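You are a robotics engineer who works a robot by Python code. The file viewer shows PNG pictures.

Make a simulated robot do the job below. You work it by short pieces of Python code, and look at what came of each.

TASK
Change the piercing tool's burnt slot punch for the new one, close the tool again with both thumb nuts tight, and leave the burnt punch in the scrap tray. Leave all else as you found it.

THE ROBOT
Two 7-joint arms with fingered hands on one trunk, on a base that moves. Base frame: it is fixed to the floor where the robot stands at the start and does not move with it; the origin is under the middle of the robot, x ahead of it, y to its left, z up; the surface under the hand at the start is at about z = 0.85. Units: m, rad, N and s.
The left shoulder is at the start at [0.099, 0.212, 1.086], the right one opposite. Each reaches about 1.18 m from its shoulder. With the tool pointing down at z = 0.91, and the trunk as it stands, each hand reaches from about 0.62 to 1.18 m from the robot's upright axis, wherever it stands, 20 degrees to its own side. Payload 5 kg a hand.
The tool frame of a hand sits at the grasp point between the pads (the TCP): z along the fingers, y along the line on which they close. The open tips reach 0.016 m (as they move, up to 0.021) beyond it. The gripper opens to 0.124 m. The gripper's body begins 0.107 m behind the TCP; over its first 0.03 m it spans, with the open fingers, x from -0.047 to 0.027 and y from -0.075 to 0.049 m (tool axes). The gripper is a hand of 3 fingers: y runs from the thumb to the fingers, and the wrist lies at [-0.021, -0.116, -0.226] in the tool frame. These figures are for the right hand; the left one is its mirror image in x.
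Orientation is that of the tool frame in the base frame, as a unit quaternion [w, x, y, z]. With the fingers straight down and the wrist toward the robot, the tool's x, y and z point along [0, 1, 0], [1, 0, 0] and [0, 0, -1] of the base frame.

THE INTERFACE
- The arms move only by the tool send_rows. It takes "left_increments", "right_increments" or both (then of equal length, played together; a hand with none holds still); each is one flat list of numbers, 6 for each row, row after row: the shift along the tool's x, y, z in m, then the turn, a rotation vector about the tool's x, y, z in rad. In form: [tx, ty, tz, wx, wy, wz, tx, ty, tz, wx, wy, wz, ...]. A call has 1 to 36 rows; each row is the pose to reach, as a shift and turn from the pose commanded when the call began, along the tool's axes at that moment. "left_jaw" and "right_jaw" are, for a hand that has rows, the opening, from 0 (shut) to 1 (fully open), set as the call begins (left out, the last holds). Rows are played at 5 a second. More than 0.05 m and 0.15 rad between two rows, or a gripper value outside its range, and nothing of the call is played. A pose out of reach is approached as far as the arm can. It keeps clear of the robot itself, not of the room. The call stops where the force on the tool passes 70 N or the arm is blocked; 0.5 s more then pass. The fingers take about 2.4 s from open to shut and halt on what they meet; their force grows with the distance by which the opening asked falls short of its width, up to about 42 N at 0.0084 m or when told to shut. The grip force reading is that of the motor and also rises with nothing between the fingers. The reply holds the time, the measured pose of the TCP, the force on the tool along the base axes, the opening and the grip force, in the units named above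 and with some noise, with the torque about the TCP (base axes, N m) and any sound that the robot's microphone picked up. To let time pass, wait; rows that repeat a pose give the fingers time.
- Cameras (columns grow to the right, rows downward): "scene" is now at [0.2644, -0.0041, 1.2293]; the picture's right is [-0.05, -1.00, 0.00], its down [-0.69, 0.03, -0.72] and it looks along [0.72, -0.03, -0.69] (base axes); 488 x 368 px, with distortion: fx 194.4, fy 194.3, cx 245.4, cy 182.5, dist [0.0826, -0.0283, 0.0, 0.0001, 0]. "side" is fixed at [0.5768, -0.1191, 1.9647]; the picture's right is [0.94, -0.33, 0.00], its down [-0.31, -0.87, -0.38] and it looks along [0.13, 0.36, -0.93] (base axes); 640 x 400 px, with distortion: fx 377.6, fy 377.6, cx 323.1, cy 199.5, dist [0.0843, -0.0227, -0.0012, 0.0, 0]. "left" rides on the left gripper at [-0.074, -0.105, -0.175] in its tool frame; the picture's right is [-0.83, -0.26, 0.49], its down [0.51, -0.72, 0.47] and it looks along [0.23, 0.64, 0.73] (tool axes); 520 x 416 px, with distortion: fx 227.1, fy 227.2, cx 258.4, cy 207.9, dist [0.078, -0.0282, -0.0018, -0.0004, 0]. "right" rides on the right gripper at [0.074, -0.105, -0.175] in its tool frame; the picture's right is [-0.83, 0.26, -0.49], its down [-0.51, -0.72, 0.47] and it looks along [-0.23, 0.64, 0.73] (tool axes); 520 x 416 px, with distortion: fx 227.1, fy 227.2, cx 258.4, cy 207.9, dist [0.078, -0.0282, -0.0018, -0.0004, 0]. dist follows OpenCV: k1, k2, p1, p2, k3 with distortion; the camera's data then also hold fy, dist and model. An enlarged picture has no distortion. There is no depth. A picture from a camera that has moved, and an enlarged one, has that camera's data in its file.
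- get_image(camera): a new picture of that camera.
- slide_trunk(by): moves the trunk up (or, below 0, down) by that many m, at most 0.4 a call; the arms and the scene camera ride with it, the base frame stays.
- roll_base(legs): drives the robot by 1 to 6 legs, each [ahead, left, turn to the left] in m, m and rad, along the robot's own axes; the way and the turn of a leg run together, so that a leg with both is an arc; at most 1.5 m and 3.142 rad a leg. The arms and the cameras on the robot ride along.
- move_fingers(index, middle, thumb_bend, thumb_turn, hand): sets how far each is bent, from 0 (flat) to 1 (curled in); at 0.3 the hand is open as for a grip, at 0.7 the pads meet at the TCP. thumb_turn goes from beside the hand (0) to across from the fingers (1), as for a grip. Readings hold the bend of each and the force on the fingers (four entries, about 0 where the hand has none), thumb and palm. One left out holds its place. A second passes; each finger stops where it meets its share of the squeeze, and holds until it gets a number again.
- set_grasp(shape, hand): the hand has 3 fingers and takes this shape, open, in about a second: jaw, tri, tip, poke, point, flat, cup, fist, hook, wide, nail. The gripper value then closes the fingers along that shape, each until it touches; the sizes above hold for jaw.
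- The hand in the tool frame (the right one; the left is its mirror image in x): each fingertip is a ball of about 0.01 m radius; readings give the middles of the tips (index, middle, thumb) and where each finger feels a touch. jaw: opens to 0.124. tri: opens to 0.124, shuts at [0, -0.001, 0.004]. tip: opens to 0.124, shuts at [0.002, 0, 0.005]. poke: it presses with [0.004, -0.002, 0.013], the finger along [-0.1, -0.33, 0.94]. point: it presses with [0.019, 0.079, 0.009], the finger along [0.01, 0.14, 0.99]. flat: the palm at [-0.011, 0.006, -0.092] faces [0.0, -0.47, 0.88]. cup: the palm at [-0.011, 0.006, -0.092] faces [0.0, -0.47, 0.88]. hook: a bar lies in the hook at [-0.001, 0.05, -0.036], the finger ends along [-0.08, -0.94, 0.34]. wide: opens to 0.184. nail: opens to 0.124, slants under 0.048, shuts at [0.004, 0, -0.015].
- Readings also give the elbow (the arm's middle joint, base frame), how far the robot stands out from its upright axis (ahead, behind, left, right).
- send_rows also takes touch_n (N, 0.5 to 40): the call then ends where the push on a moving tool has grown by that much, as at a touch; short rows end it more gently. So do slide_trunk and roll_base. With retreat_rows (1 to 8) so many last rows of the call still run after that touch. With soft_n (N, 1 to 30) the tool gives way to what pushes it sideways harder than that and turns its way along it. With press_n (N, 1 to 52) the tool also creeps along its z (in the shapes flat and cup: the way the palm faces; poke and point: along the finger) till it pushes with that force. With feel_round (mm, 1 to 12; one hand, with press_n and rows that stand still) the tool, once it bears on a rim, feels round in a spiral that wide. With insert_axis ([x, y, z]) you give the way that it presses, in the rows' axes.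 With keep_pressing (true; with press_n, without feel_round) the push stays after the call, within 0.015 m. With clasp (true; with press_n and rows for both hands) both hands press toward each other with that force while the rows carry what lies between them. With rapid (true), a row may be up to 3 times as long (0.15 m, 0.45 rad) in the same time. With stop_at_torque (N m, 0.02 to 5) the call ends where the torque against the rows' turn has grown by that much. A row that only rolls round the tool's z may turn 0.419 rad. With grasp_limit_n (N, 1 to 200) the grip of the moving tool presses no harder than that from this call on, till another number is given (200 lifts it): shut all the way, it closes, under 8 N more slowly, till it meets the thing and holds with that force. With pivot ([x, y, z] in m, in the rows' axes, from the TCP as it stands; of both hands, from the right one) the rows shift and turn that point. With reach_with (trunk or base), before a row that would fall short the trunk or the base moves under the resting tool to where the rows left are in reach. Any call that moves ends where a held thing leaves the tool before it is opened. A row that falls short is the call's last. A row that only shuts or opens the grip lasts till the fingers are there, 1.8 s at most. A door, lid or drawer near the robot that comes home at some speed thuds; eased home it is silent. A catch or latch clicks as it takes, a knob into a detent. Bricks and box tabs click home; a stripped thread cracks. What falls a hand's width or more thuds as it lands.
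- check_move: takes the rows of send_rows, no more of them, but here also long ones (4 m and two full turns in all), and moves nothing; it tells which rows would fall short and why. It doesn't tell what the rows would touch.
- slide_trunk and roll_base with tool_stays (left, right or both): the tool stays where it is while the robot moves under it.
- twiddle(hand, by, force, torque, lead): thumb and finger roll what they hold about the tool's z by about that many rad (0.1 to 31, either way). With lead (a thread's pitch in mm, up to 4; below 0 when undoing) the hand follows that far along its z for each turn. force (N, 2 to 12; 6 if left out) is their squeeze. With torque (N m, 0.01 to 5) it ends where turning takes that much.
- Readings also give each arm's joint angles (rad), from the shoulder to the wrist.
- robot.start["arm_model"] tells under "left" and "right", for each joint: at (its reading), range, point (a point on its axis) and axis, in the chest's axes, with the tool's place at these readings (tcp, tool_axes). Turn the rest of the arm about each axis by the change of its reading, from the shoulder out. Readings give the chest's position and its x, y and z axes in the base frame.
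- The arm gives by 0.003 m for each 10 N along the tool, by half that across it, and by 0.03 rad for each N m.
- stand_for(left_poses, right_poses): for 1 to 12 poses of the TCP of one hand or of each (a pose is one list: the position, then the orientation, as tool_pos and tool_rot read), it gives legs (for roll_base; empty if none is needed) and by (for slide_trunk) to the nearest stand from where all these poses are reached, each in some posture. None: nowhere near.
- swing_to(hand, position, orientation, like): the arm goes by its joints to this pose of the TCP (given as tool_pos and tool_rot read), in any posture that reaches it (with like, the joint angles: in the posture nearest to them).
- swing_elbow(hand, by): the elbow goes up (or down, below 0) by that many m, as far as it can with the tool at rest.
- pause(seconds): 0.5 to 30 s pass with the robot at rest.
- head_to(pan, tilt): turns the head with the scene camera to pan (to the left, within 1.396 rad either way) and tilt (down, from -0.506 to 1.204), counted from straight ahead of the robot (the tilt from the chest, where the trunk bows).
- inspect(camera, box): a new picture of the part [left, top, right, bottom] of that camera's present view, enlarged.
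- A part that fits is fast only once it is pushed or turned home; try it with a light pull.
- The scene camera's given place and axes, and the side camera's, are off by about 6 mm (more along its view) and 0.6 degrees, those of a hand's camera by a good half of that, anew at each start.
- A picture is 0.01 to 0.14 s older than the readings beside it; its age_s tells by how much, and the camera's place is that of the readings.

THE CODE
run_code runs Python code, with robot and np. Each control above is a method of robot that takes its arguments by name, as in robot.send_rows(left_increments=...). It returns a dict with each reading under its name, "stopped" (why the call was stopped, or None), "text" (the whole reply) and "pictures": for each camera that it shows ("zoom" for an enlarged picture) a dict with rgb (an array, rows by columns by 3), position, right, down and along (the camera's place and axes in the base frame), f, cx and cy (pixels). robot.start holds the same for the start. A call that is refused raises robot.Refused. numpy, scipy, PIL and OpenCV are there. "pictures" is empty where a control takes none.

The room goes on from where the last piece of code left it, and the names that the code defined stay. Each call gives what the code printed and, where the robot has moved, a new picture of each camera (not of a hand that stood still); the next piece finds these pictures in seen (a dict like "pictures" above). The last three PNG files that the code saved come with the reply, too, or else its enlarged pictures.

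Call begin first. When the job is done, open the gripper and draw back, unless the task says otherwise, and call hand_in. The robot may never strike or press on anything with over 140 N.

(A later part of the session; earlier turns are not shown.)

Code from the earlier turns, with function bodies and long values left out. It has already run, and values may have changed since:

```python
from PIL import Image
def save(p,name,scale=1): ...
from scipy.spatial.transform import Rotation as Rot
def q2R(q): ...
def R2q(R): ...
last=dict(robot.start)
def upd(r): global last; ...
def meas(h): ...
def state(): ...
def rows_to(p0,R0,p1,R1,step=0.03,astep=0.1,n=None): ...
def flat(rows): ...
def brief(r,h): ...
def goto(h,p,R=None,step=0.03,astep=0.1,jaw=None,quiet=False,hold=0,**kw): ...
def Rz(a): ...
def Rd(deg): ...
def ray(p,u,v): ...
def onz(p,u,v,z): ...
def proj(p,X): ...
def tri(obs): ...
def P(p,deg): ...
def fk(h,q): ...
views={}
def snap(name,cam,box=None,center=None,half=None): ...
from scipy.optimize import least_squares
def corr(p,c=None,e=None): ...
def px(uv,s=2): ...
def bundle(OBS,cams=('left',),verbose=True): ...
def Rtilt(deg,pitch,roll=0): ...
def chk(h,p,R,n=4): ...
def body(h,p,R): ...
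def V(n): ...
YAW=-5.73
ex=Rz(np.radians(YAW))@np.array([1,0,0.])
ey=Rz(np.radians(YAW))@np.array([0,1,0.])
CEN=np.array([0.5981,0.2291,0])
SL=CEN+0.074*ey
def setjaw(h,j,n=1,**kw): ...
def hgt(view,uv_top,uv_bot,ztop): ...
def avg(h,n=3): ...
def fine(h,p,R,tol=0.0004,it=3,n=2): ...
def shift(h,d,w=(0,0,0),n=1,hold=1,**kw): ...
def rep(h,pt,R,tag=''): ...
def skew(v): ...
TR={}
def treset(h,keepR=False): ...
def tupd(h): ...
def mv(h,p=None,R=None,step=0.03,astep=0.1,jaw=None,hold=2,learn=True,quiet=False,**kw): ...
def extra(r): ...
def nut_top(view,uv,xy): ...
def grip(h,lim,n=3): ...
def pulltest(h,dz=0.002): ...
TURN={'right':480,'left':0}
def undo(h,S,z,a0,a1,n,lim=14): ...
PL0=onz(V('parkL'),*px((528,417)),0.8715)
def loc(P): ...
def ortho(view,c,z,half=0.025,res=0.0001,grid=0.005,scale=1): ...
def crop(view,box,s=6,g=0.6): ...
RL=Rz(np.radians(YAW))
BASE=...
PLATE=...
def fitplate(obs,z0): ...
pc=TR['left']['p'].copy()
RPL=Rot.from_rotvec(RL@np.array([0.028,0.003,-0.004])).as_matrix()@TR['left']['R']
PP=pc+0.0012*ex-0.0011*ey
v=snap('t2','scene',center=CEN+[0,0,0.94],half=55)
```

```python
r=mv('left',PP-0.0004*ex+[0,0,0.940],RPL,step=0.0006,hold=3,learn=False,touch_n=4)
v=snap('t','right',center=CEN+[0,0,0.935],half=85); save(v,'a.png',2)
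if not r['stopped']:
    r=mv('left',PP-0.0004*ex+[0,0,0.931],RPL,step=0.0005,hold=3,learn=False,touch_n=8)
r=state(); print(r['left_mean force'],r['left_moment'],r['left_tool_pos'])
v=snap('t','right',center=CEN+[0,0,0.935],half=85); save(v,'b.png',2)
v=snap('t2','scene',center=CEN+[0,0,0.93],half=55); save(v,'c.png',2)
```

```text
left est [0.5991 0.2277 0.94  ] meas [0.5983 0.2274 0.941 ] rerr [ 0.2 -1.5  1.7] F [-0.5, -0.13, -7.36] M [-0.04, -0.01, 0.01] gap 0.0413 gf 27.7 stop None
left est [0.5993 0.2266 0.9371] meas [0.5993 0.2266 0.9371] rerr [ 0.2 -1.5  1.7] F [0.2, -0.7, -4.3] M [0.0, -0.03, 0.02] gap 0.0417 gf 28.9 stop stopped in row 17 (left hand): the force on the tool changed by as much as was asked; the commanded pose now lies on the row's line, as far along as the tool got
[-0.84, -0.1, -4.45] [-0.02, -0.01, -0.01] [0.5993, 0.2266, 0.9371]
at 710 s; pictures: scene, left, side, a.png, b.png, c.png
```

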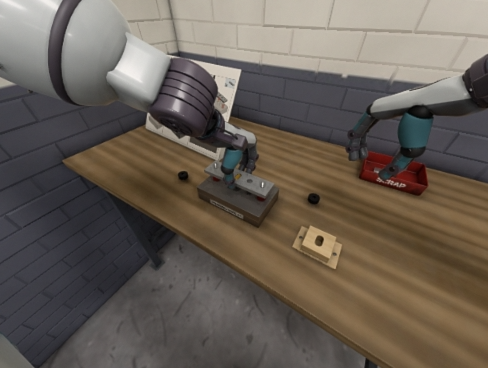

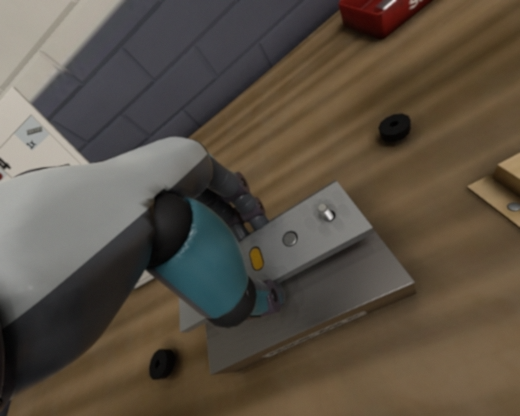

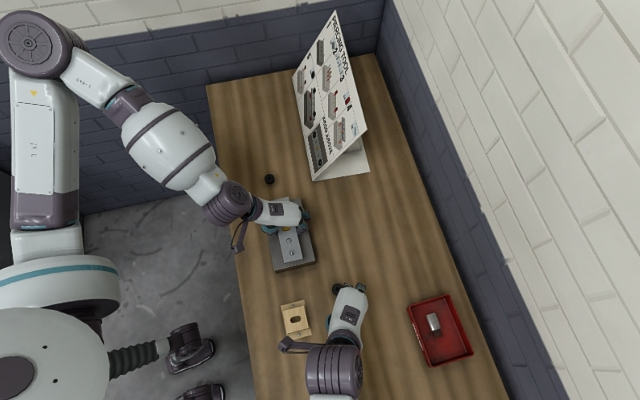

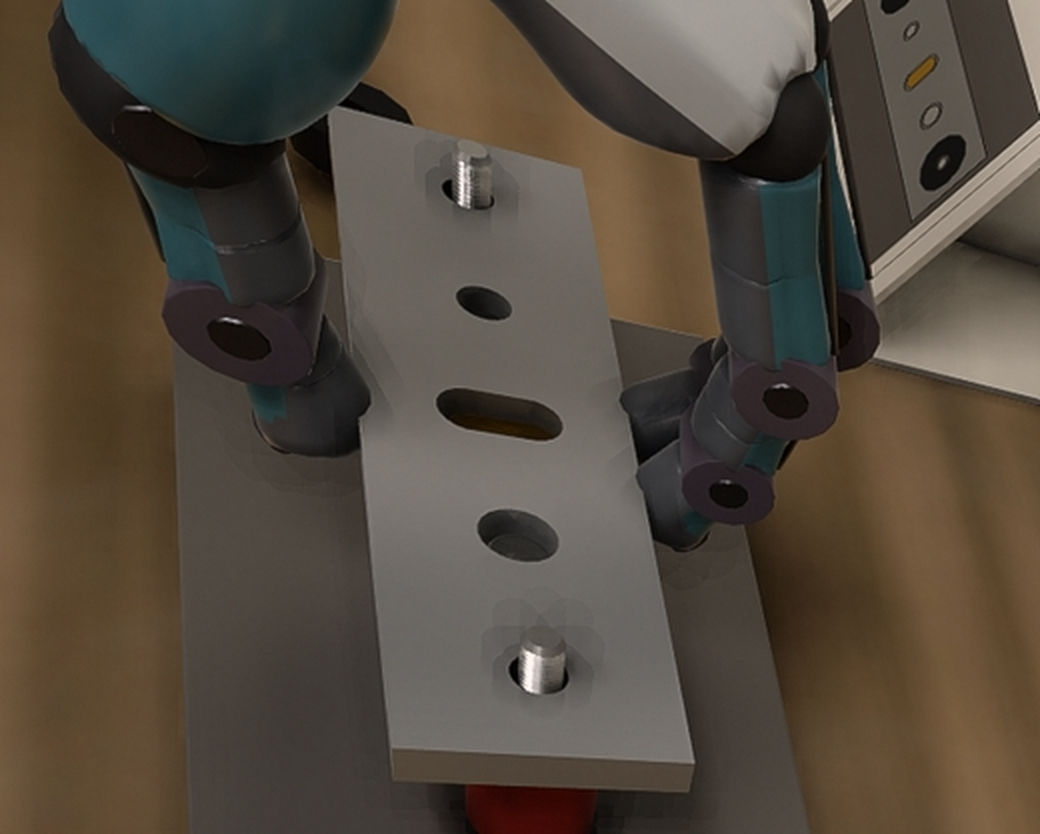

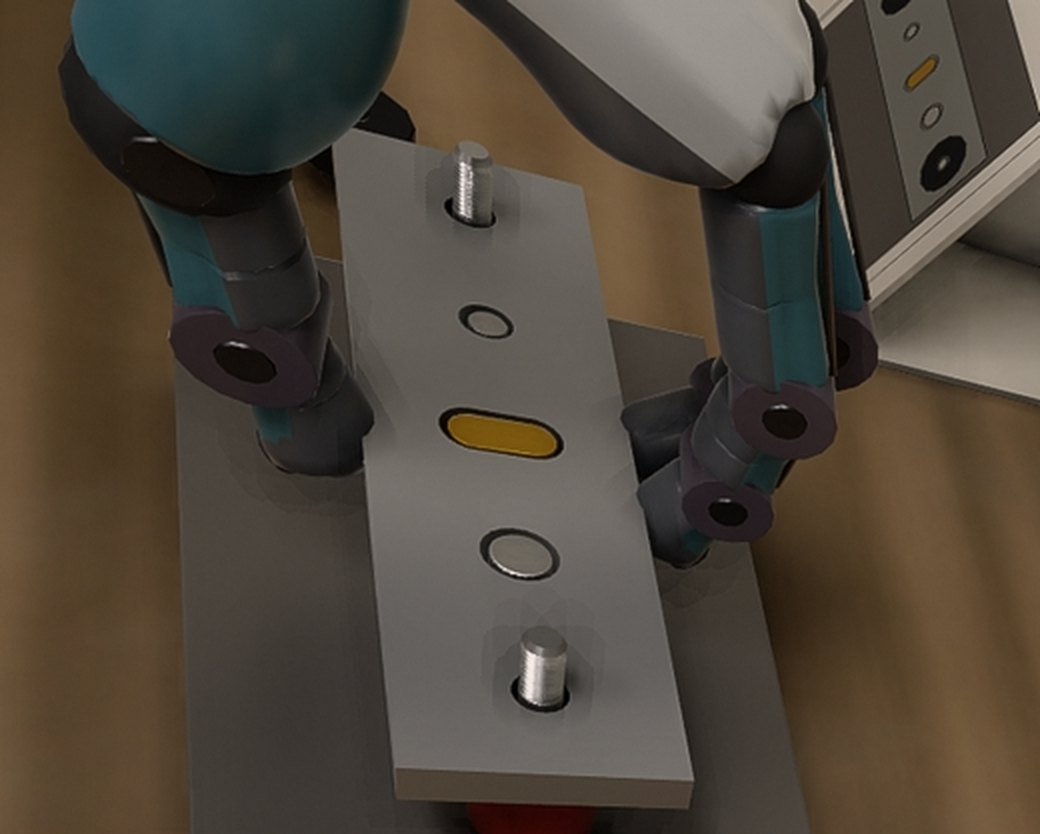

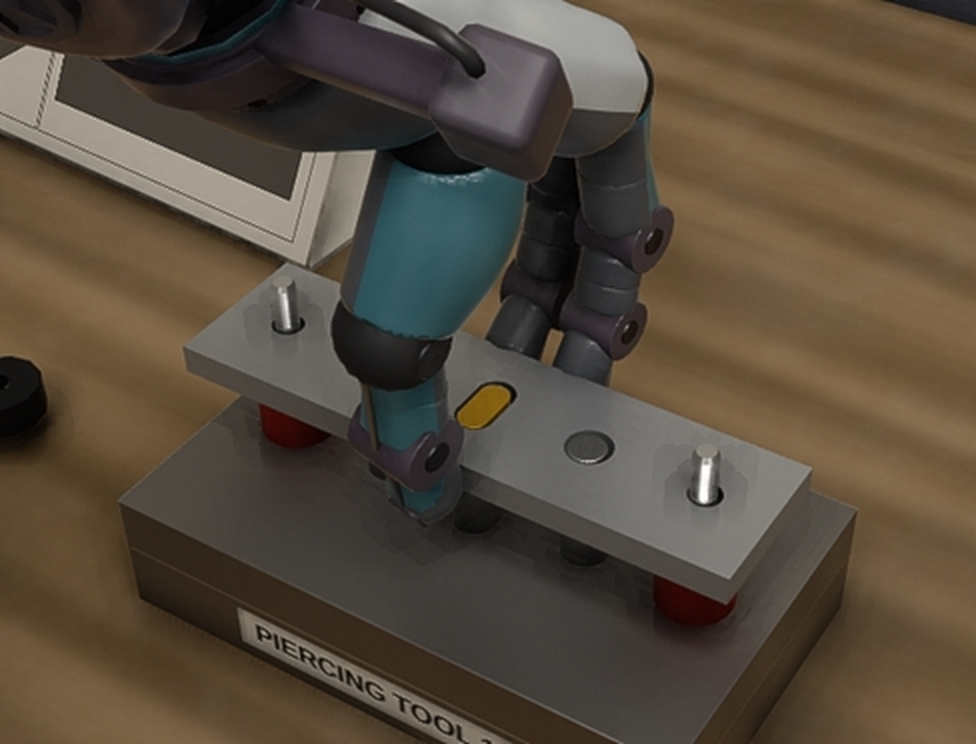

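```python
r=setjaw('left',0.6,3); extra(r); brief(r,'left')
p=TR['left']['p'].copy(); p[2]=1.0
mv('left',p,step=0.008)
v=snap('t','right',center=CEN+[0,0,0.935],half=85); save(v,'a.png',2)
PLn=np.array([PL0[0],PL0[1],0])
mv('left',PLn+[0,0,1.0],Rd(-45),jaw=0.38)
for z in [0.95,0.92,0.905]: mv('left',PLn+[0,0,z],Rd(-45),step=0.02)
v=snap('nl','left',center=PLn+[0,0,0.865],half=50); save(v,'b.png',2)
Image.fromarray(ortho('nl',PLn,0.8715)).save('c.png')
```

```text
> left joints allow a turn about the tool's z of: [0.524, -1.92]
left pos [0.5993, 0.2266, 0.937] rot [-0.01, 0.742, 0.67, 0.011] F [0.7, 0.5, 0.5] M [0.01, 0.0, 0.0] gap 0.0731 gf 0.0 stopped None
left est [0.5981 0.227  0.9994] meas [0.5971 0.2273 0.9989] rerr [ 1.5 -3.   1.7] F [-0.12, 0.0, -0.09] M [0.03, -0.02, -0.01] gap 0.0732 gf 0.0 stop None
left est [0.5977 0.4293 0.9999] meas [0.5965 0.4292 0.9998] rerr [-1.1 -2.6  0.5] F [-0.22, 0.33, -0.14] M [-0.01, 0.03, 0.01] gap 0.0466 gf 0.0 stop None
left est [0.5998 0.4299 0.9498] meas [0.601  0.4311 0.9494] rerr [-1.8 -0.8  0.5] F [-0.34, 0.06, -0.57] M [0.01, 0.01, 0.02] gap 0.0466 gf 0.0 stop None
left est [0.5994 0.4291 0.9201] meas [0.6002 0.4284 0.9204] rerr [-1.8 -0.8  3.1] F [-0.33, -0.25, -0.86] M [0.0, -0.03, -0.01] gap 0.0466 gf 0.1 stop None
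left est [0.5993 0.4293 0.9047] meas [0.5998 0.4291 0.9036] rerr [-1.8 -0.8  3.1] F [0.42, -0.2, -0.53] M [0.0, -0.01, -0.04] gap 0.0466 gf 0.1 stop None
at 720 s; pictures: scene, left, side, a.png, b.png, c.png
```

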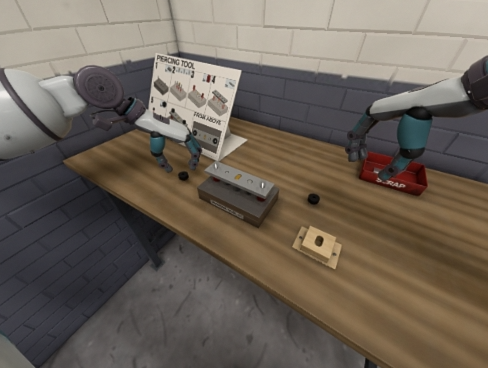

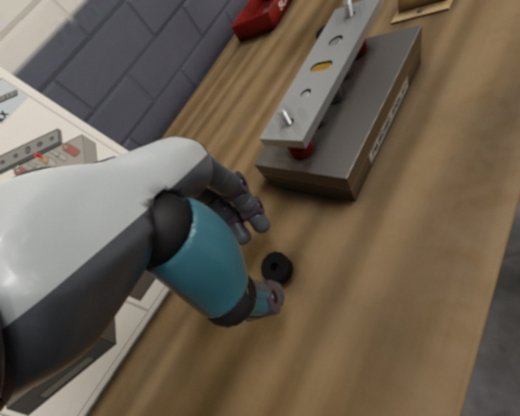

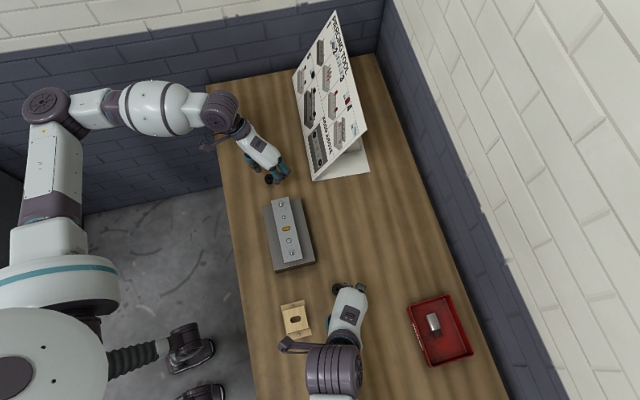

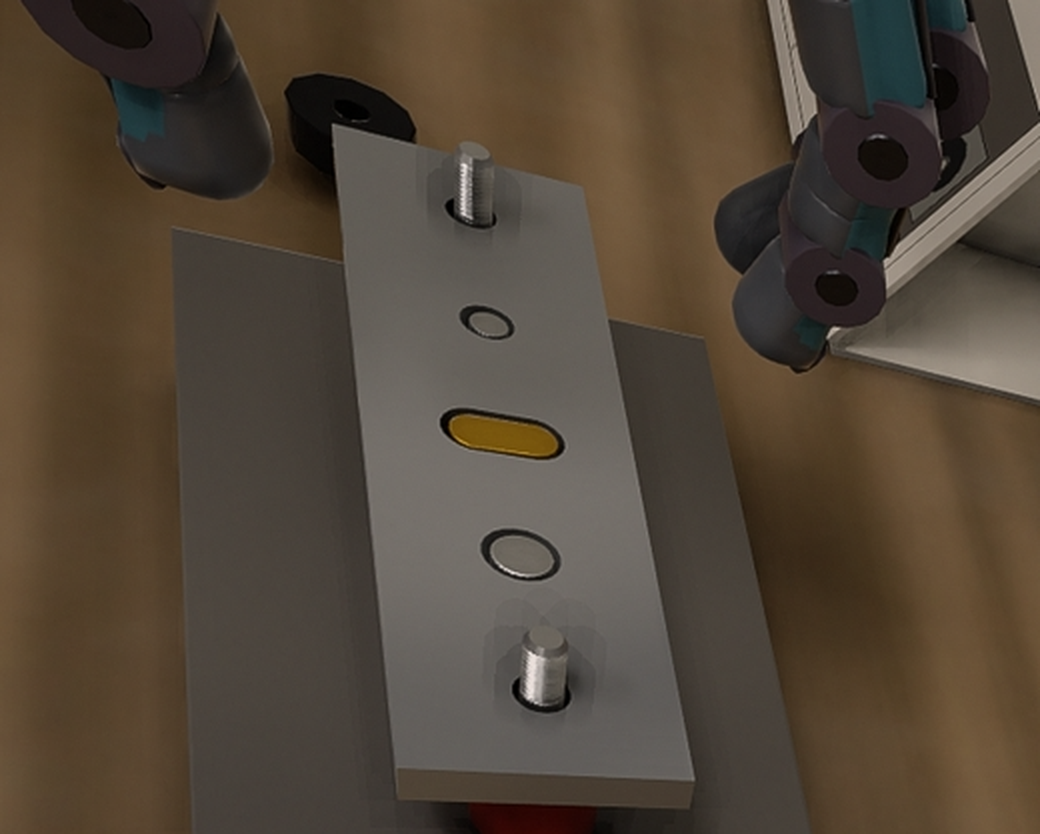

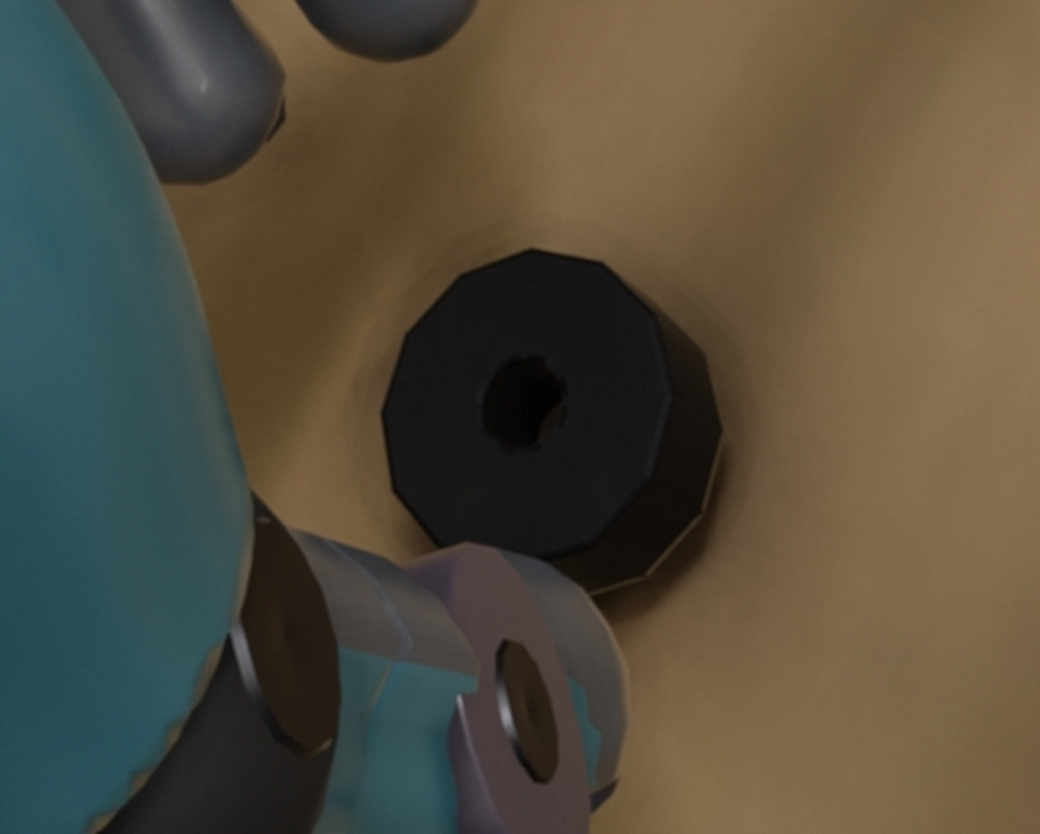

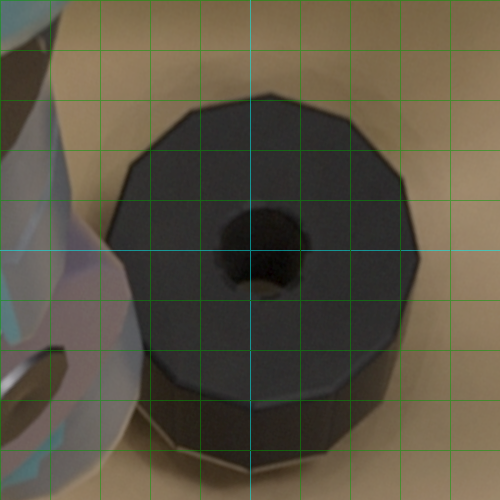

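```python
PLn=PLn-0.0008*ey
mv('left',PLn+[0,0,0.8702],Rd(-45),step=0.005,touch_n=4)
v=snap('nl0','left',box=[215,205,315,301]); save(v,'a.png',2)
grip('left',12,8); r=state(); print(r['left_mean force'],r['left_finger forces'],r['left_fingertips'],r['left_finger_gap'])
mv('left',PLn+[0,0,0.89],step=0.004,learn=False)
mv('left',PLn+[0,0,1.0],step=0.02)
mv('left',SL+[0,0,1.0],Rd(-45),step=0.02)
for z in [0.99,0.982,0.976]: mv('left',SL+[0,0,z],Rd(-45),step=0.004,hold=3)
print(last['left_fingertips'])
v=snap('nl1','left',box=[215,205,315,301]); save(v,'b.png',2)
v=snap('nl1R','right',center=SL+[0,0,0.955],half=44); save(v,'c.png',2)
v=snap('nl1s','scene',center=SL+[0,0,0.955],half=41); save(v,'d.png',2)
```

```text
left est [0.5992 0.4288 0.87  ] meas [0.5996 0.4294 0.8693] rerr [-1.8 -0.8  3.1] F [-0.27, -0.21, 0.4] M [0.02, 0.0, -0.01] gap 0.0466 gf 0.0 stop None
grip gap 0.0203 gf 8.3 ff [5.8, 2.3, 0.0, 0.0, 8.3, 0.0] tips [[-0.013, 0.0192, 0.005], [0.0125, 0.018, 0.004], [0.0, -0.0252, 0.0042]] F [0.19, 0.11, 0.17] M [-0.02, -0.02, -0.04] None
[0.0, 0.27, -0.08] [5.8, 2.4, 0.0, 0.1, 8.3, 0.0] [[-0.013, 0.0192, 0.005], [0.0125, 0.018, 0.004], [0.0, -0.0252, 0.0042]] 0.0203
left est [0.599  0.4286 0.89  ] meas [0.5997 0.4287 0.8907] rerr [-2.8  1.3  0.6] F [0.22, -0.06, -0.71] M [-0.01, 0.0, 0.0] gap 0.0199 gf 12.2 stop None
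left est [0.5995 0.4287 0.9997] meas [0.6004 0.4291 0.9991] rerr [-2.8  1.3  0.6] F [0.13, 0.0, -0.34] M [0.02, 0.01, -0.01] gap 0.0194 gf 12.3 stop None
left est [0.6055 0.3023 0.9998] meas [0.6054 0.3013 0.9995] rerr [1.8 0.8 0.5] F [0.18, -0.26, -0.45] M [0.0, -0.04, 0.02] gap 0.0192 gf 11.6 stop None
left est [0.6053 0.3028 0.9901] meas [0.6049 0.3028 0.9905] rerr [1.8 0.8 0.5] F [0.18, 0.02, -0.9] M [0.0, 0.01, 0.01] gap 0.0187 gf 11.8 stop None
left est [0.6056 0.3029 0.9822] meas [0.606  0.3034 0.9827] rerr [1.8 0.8 0.5] F [0.27, 0.03, -1.18] M [0.01, 0.02, 0.0] gap 0.0203 gf 12.0 stop None
left est [0.6056 0.3027 0.9759] meas [0.606  0.3028 0.9756] rerr [1.8 0.8 0.5] F [0.21, 0.0, -0.87] M [0.01, -0.02, 0.01] gap 0.0191 gf 12.4 stop None
[[-0.0123, 0.018, 0.0047], [0.0123, 0.017, 0.0055], [-0.0004, -0.0257, 0.0044]]
at 734 s; pictures: scene, left, side, b.png, c.png, d.png
```

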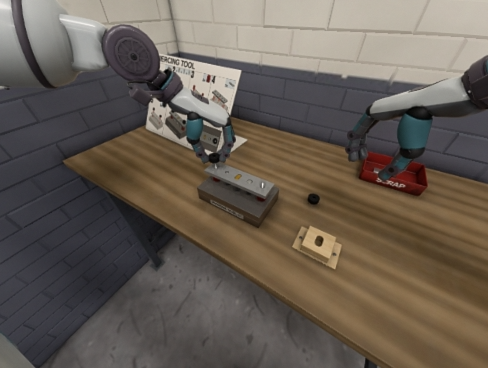

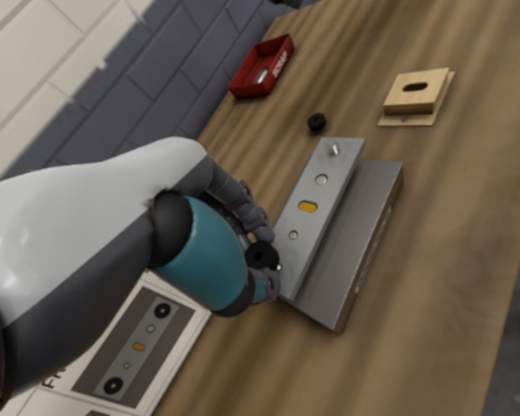

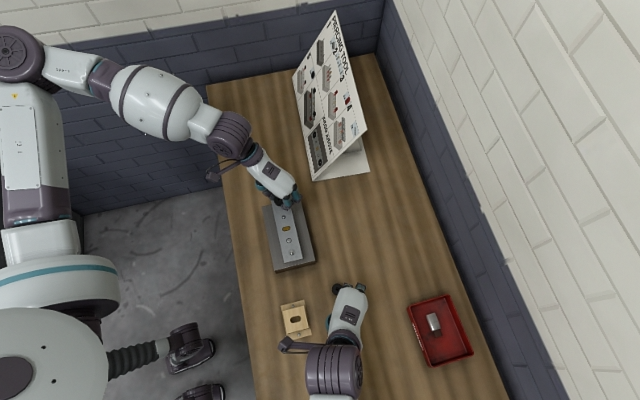

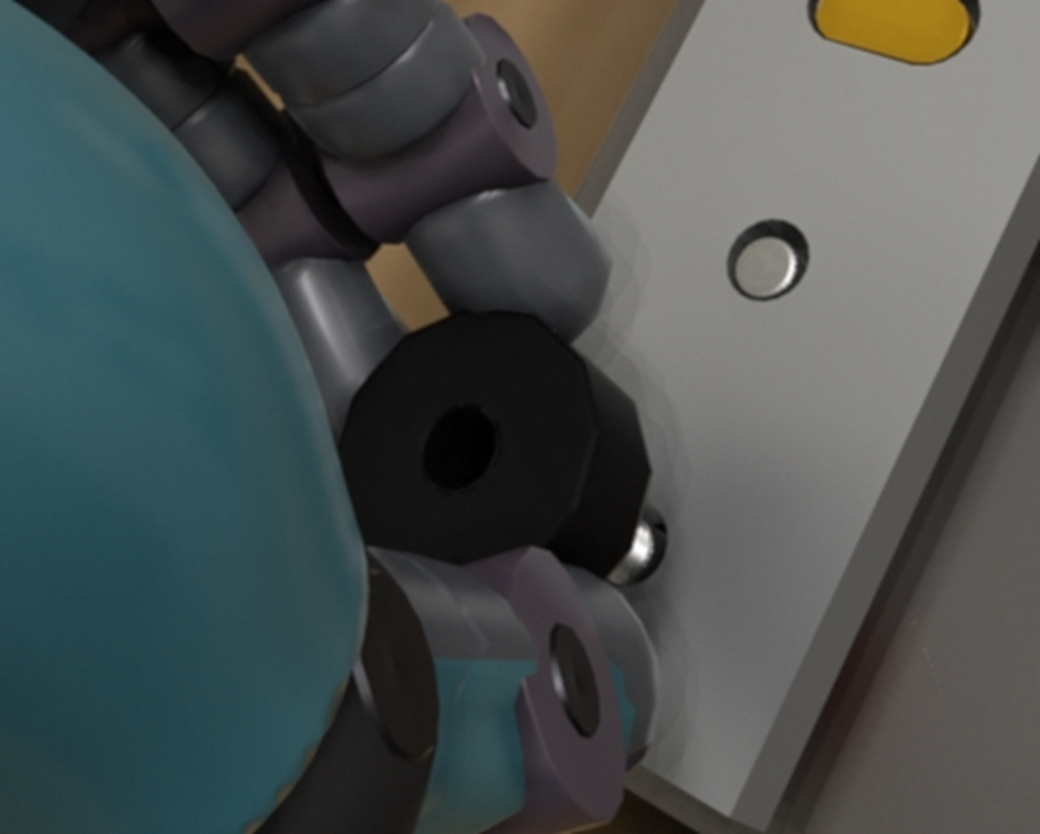

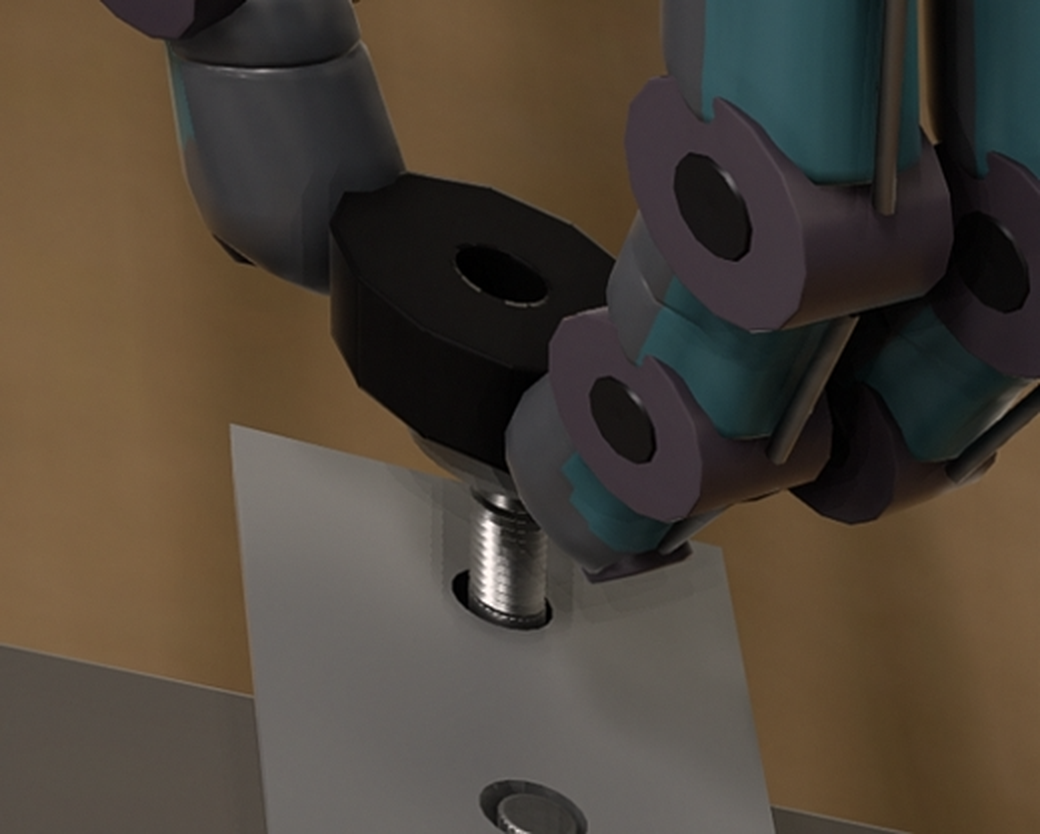

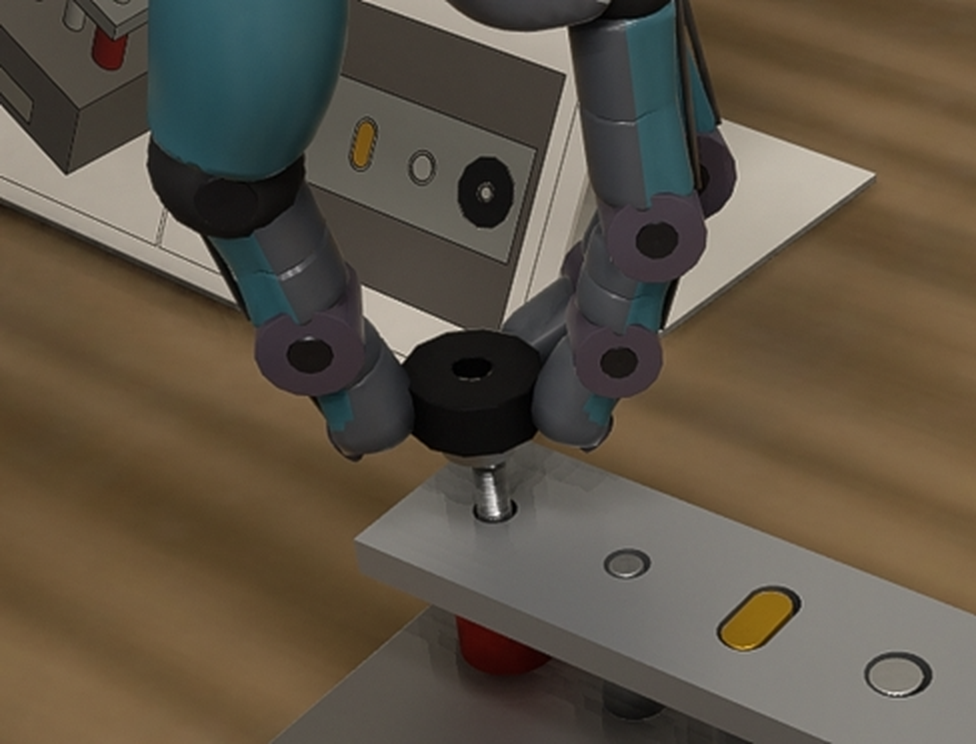

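```python
def shifted(view,uv,Pw):
    q=V(view); o,d=ray(q,*px(uv)); off=(np.eye(3)-np.outer(d,d))@(Pw-o); q=dict(q); q['position']=q['position']+off; return q
hSw=CEN+0.036*ey+[0,0,0.9366]
qs=[shifted('nl1',(768,260),hSw),shifted('nl1R',(533,806),hSw),shifted('nl1s',(627,563),hSw)]
Pn,e=tri([(qs[0],*px((461,447))),(qs[1],*px((502,275))),(qs[2],*px((472,368)))]); print('nut top',loc(Pn),e)
Ps,e=tri([(qs[1],*px((508,603))),(qs[2],*px((494,511)))]); print('stud foot',loc(Ps),e)
print(loc(onz(qs[1],*px((502,600)),0.9366)),loc(onz(qs[2],*px((495,510)),0.9366)))
```

```text
nut top [ -0.4  74.9 976.2] [0.0001, 0.0002, 0.0002]
stud foot [  0.7  74.9 934.8] [0.0001, 0.0001]
[ -0.2  72.6 936.6] [ -0.4  73.6 936.6]
at 734 s; pictures: none, as the robot has not moved
```

```python
t=TR['left']; d=0.0008*ex-0.0010*ey
p=t['p']+d; p[2]=0
offL=t['R'].T@(SL-p); print('off',offL)
mv('left',p+[0,0,0.975],hold=2,learn=False)
r=mv('left',p+[0,0,0.957],step=0.0006,touch_n=3,learn=False); extra(r)
r=state(); print(r['left_mean force'],r['left_moment'],r['left_tool_pos'])
v=snap('t','left',box=[215,205,315,301]); save(v,'a.png',2)
v=snap('t1','right',center=SL+[0,0,0.955],half=44); save(v,'b.png',2)
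v=snap('t2','scene',center=SL+[0,0,0.955],half=41); save(v,'c.png',2)
```

```text
off [ 0.0002 -0.0013  0.    ]
left est [0.6063 0.3017 0.975 ] meas [0.6065 0.3026 0.9761] rerr [1.8 0.8 0.4] F [-0.03, 0.08, -0.82] M [-0.03, -0.01, 0.01] gap 0.0191 gf 12.1 stop None
left est [0.6069 0.3024 0.9617] meas [0.6069 0.3024 0.9617] rerr [-0.1 -0.   0.4] F [1.8, 1.5, -1.4] M [-0.04, -0.06, 0.03] gap 0.0188 gf 12.0 stop stopped in row 23 (left hand): the force on the tool changed by as much as was asked; the commanded pose now lies on the row's line, as far along as the tool got
  > left joints allow a turn about the tool's z of: [3.142, -2.793]
  > stopped in row 23 (left hand): the force on the tool changed by as much as was asked; the commanded pose now lies on the row's line, as far along as the tool got
[2.31, 0.82, -1.64] [0.01, -0.06, 0.0] [0.6069, 0.3023, 0.9617]
at 740 s; pictures: scene, left, side, a.png, b.png, c.png
```

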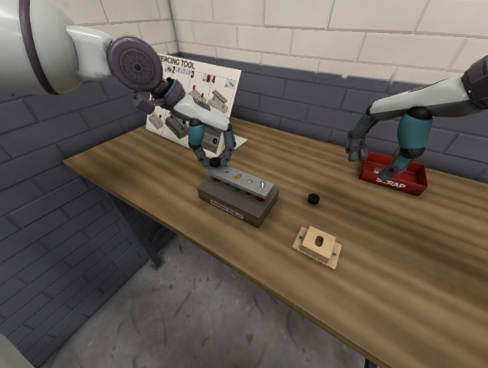

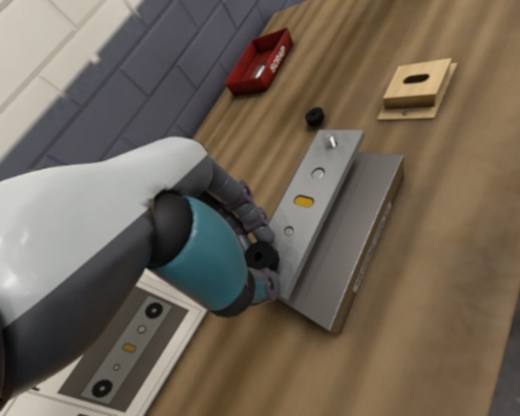

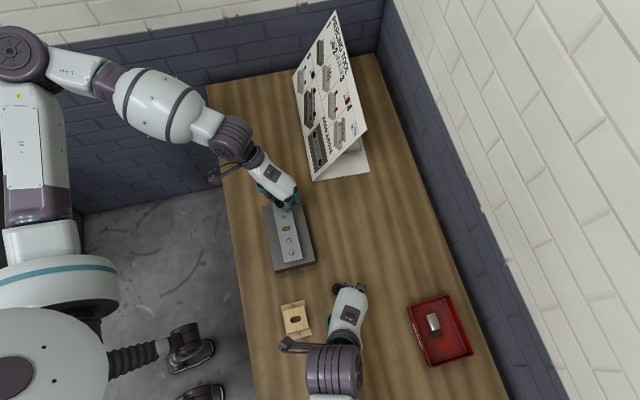

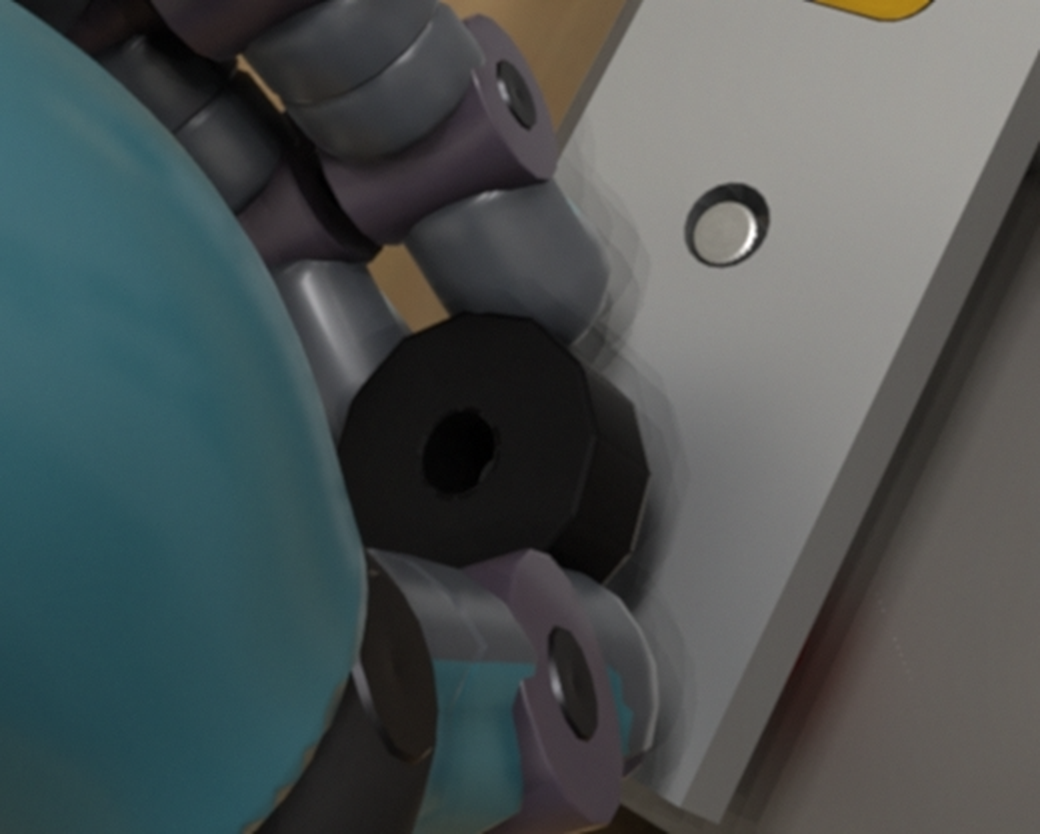

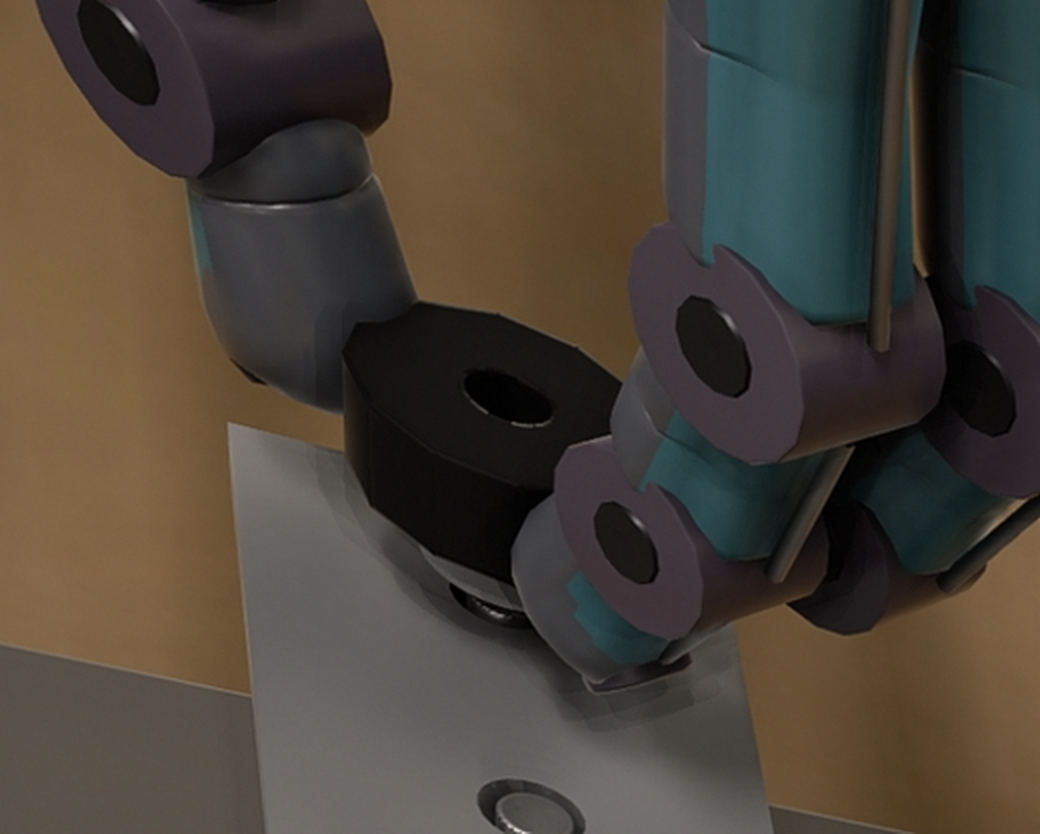

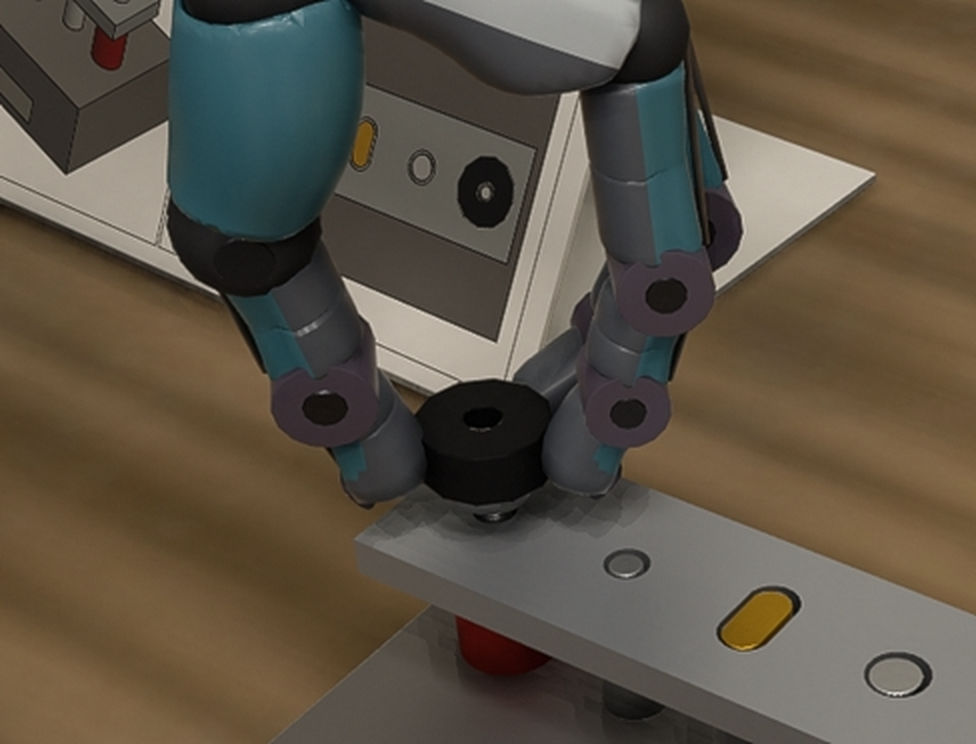

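```python
def at(S,off,deg,z): 
    p=S-Rd(deg)@off; p[2]=z; return p
r=mv('left',at(SL,offL,-45,0.9607),Rd(-45),learn=False,hold=3)
r=mv('left',at(SL,offL,-80,0.9604),Rd(-80),learn=False,astep=0.07,hold=3,stop_at_torque=0.15)
r=mv('left',at(SL,offL,-112,0.9602),Rd(-112),learn=False,astep=0.07,hold=3,stop_at_torque=0.15); extra(r)
F0,F,p=pulltest('left',0.003); print(F0,F); mv('left',p,learn=False)
v=snap('t1','right',center=SL+[0,0,0.955],half=44); save(v,'b.png',2)
v=snap('t2','scene',center=SL+[0,0,0.955],half=41); save(v,'c.png',2)
```

```text
left est [0.6063 0.3017 0.9607] meas [0.6066 0.3021 0.9616] rerr [0.  0.  0.5] F [4.37, 2.16, -0.89] M [0.01, -0.08, 0.01] gap 0.0189 gf 12.0 stop None
left est [0.6055 0.3014 0.9604] meas [0.6058 0.3007 0.9621] rerr [ 0.   0.  -2.3] F [4.58, 1.4, 0.44] M [0.03, -0.03, 0.01] gap 0.0188 gf 12.2 stop None
left est [0.6048 0.3016 0.9602] meas [0.6049 0.3002 0.9607] rerr [ 0.   0.  -2.6] F [2.94, -0.39, 0.34] M [0.03, -0.03, 0.02] gap 0.0178 gf 11.8 stop None
  > left joints allow a turn about the tool's z of: [1.92, -4.014]
[ 2.94 -0.39  0.34] [ 3.94 -1.04 -3.43]
left est [0.6048 0.3016 0.9602] meas [0.6049 0.3005 0.9604] rerr [-2.   0.4 -4.5] F [4.62, -0.92, 1.86] M [-0.05, 0.0, -0.01] gap 0.0191 gf 11.9 stop None
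at 748 s; pictures: scene, left, side, b.png, c.png
```

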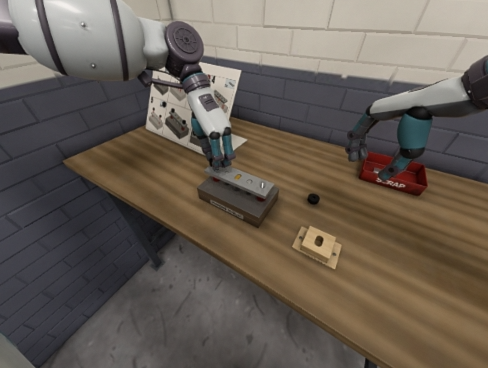

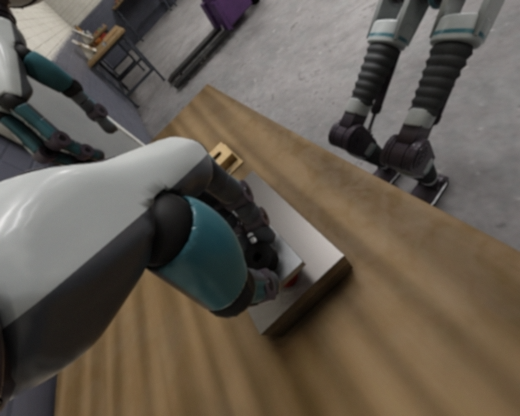

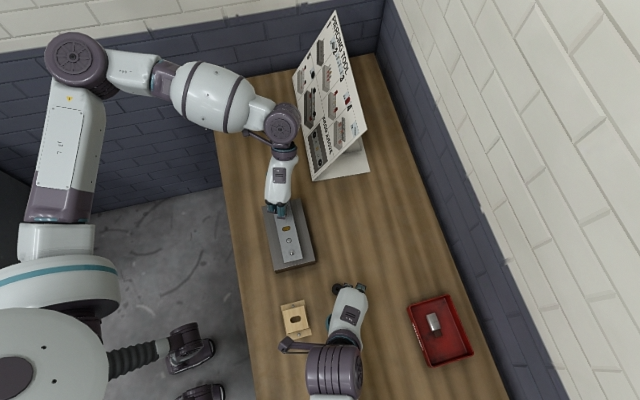

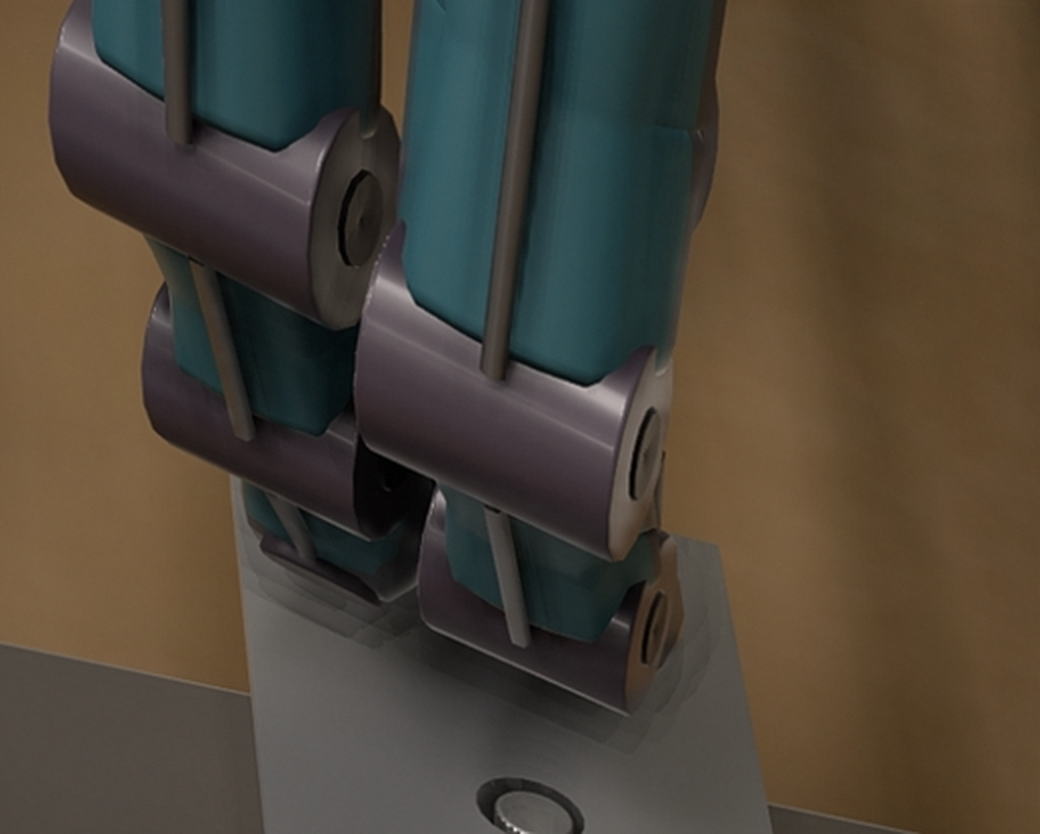

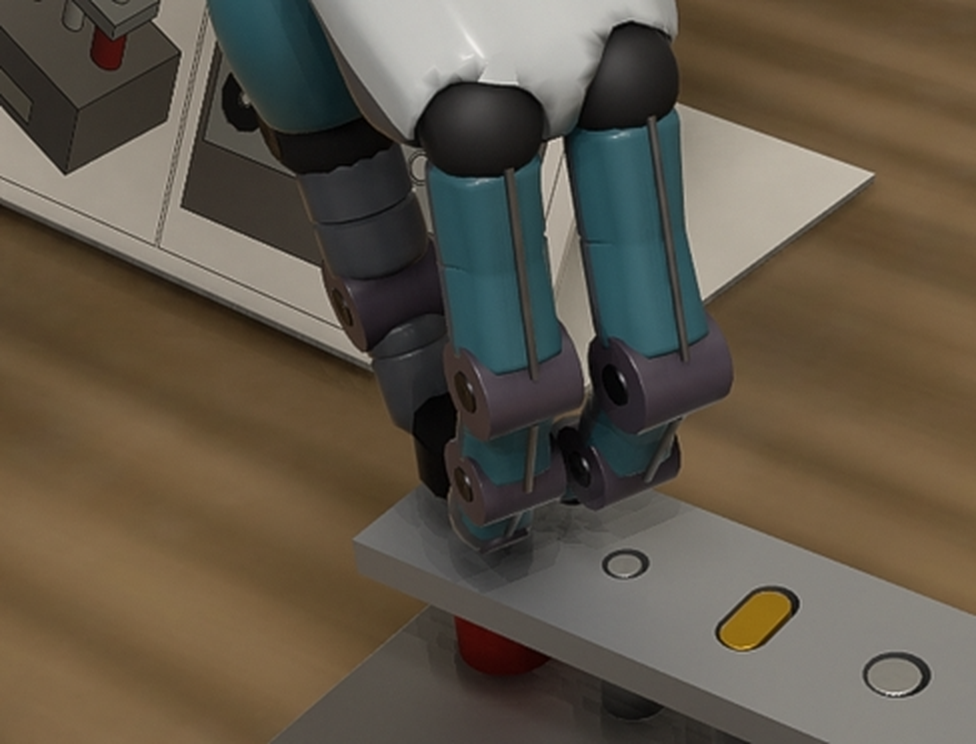

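```python
PITCH=0.00125
def doup(h,S,z,a0,a1,n,lim=14,tq=0.15,zmin=0.9560,test=False):
    for i in range(n):
        setjaw(h,0.36,1)
        mv(h,S+[0,0,z],Rd(a0),astep=0.14,quiet=True)
        r=setjaw(h,0.0,6,grasp_limit_n=lim); g=r[h+'_finger_gap']
        z=max(zmin,z-abs(a1-a0)/360*PITCH)
        r=mv(h,S+[0,0,z-0.0003],Rd(a1),astep=0.09,hold=3,learn=False,quiet=True,stop_at_torque=tq); st=r['stopped']; M=r[h+'_moment']
        Rm=meas(h)[1]; a=np.degrees(np.arctan2(Rm[1,1],Rm[0,1])); TURN[h]+=a0-a
        print(i,'turned',round(TURN[h]),'yaw',round(a,1),'z',round(z,4),'gap',g,last[h+'_finger_gap'],'F',r.get(h+'_mean force',r[h+'_ft_force']),'M',M,st)
        for l in r['text'].split('\n'):
            if 'sound' in l or 'heard' in l: print(l)
        if st: return z,'stopped'
        if test:
            F0,F,p=pulltest(h,0.003); print('   pull',F); mv(h,p,hold=0,learn=False,quiet=True)
    return z,'on'
TURN['left']=67
SL2=SL+np.array([0.0004,0,0])
zL,s=doup('left',SL2,0.9608,15,-110,3,test=True); print(zL,s)
setjaw('left',0.36,1); mv('left',SL2+[0,0,zL],Rd(-45),astep=0.14)
v=snap('t1','right',center=SL+[0,0,0.955],half=44); save(v,'b.png',2)
v=snap('t2','scene',center=SL+[0,0,0.955],half=41); save(v,'c.png',2)
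```

```text
0 turned 192 yaw -109.9 z 0.9604 gap 0.0217 0.0222 F [-0.52, 0.66, 1.99] M [-0.07, 0.0, 0.0] None
   pull [-1.62  1.67 -4.11]
1 turned 317 yaw -109.8 z 0.9599 gap 0.0214 0.0191 F [-0.47, 1.03, -0.39] M [-0.03, 0.02, 0.05] None
   pull [-1.73  0.96 -6.61]
2 turned 442 yaw -110.1 z 0.9595 gap 0.021 0.0221 F [-5.09, 1.82, -0.01] M [-0.03, 0.03, 0.01] None
   pull [-5.12  0.9  -5.39]
0.9594979166666666 on
left est [0.606  0.3027 0.9595] meas [0.6064 0.3026 0.9595] rerr [4.  6.  3.1] F [0.43, 0.63, 0.01] M [0.01, 0.0, -0.04] gap 0.0444 gf 0.1 stop None
at 799 s; pictures: scene, left, side, b.png, c.png
```

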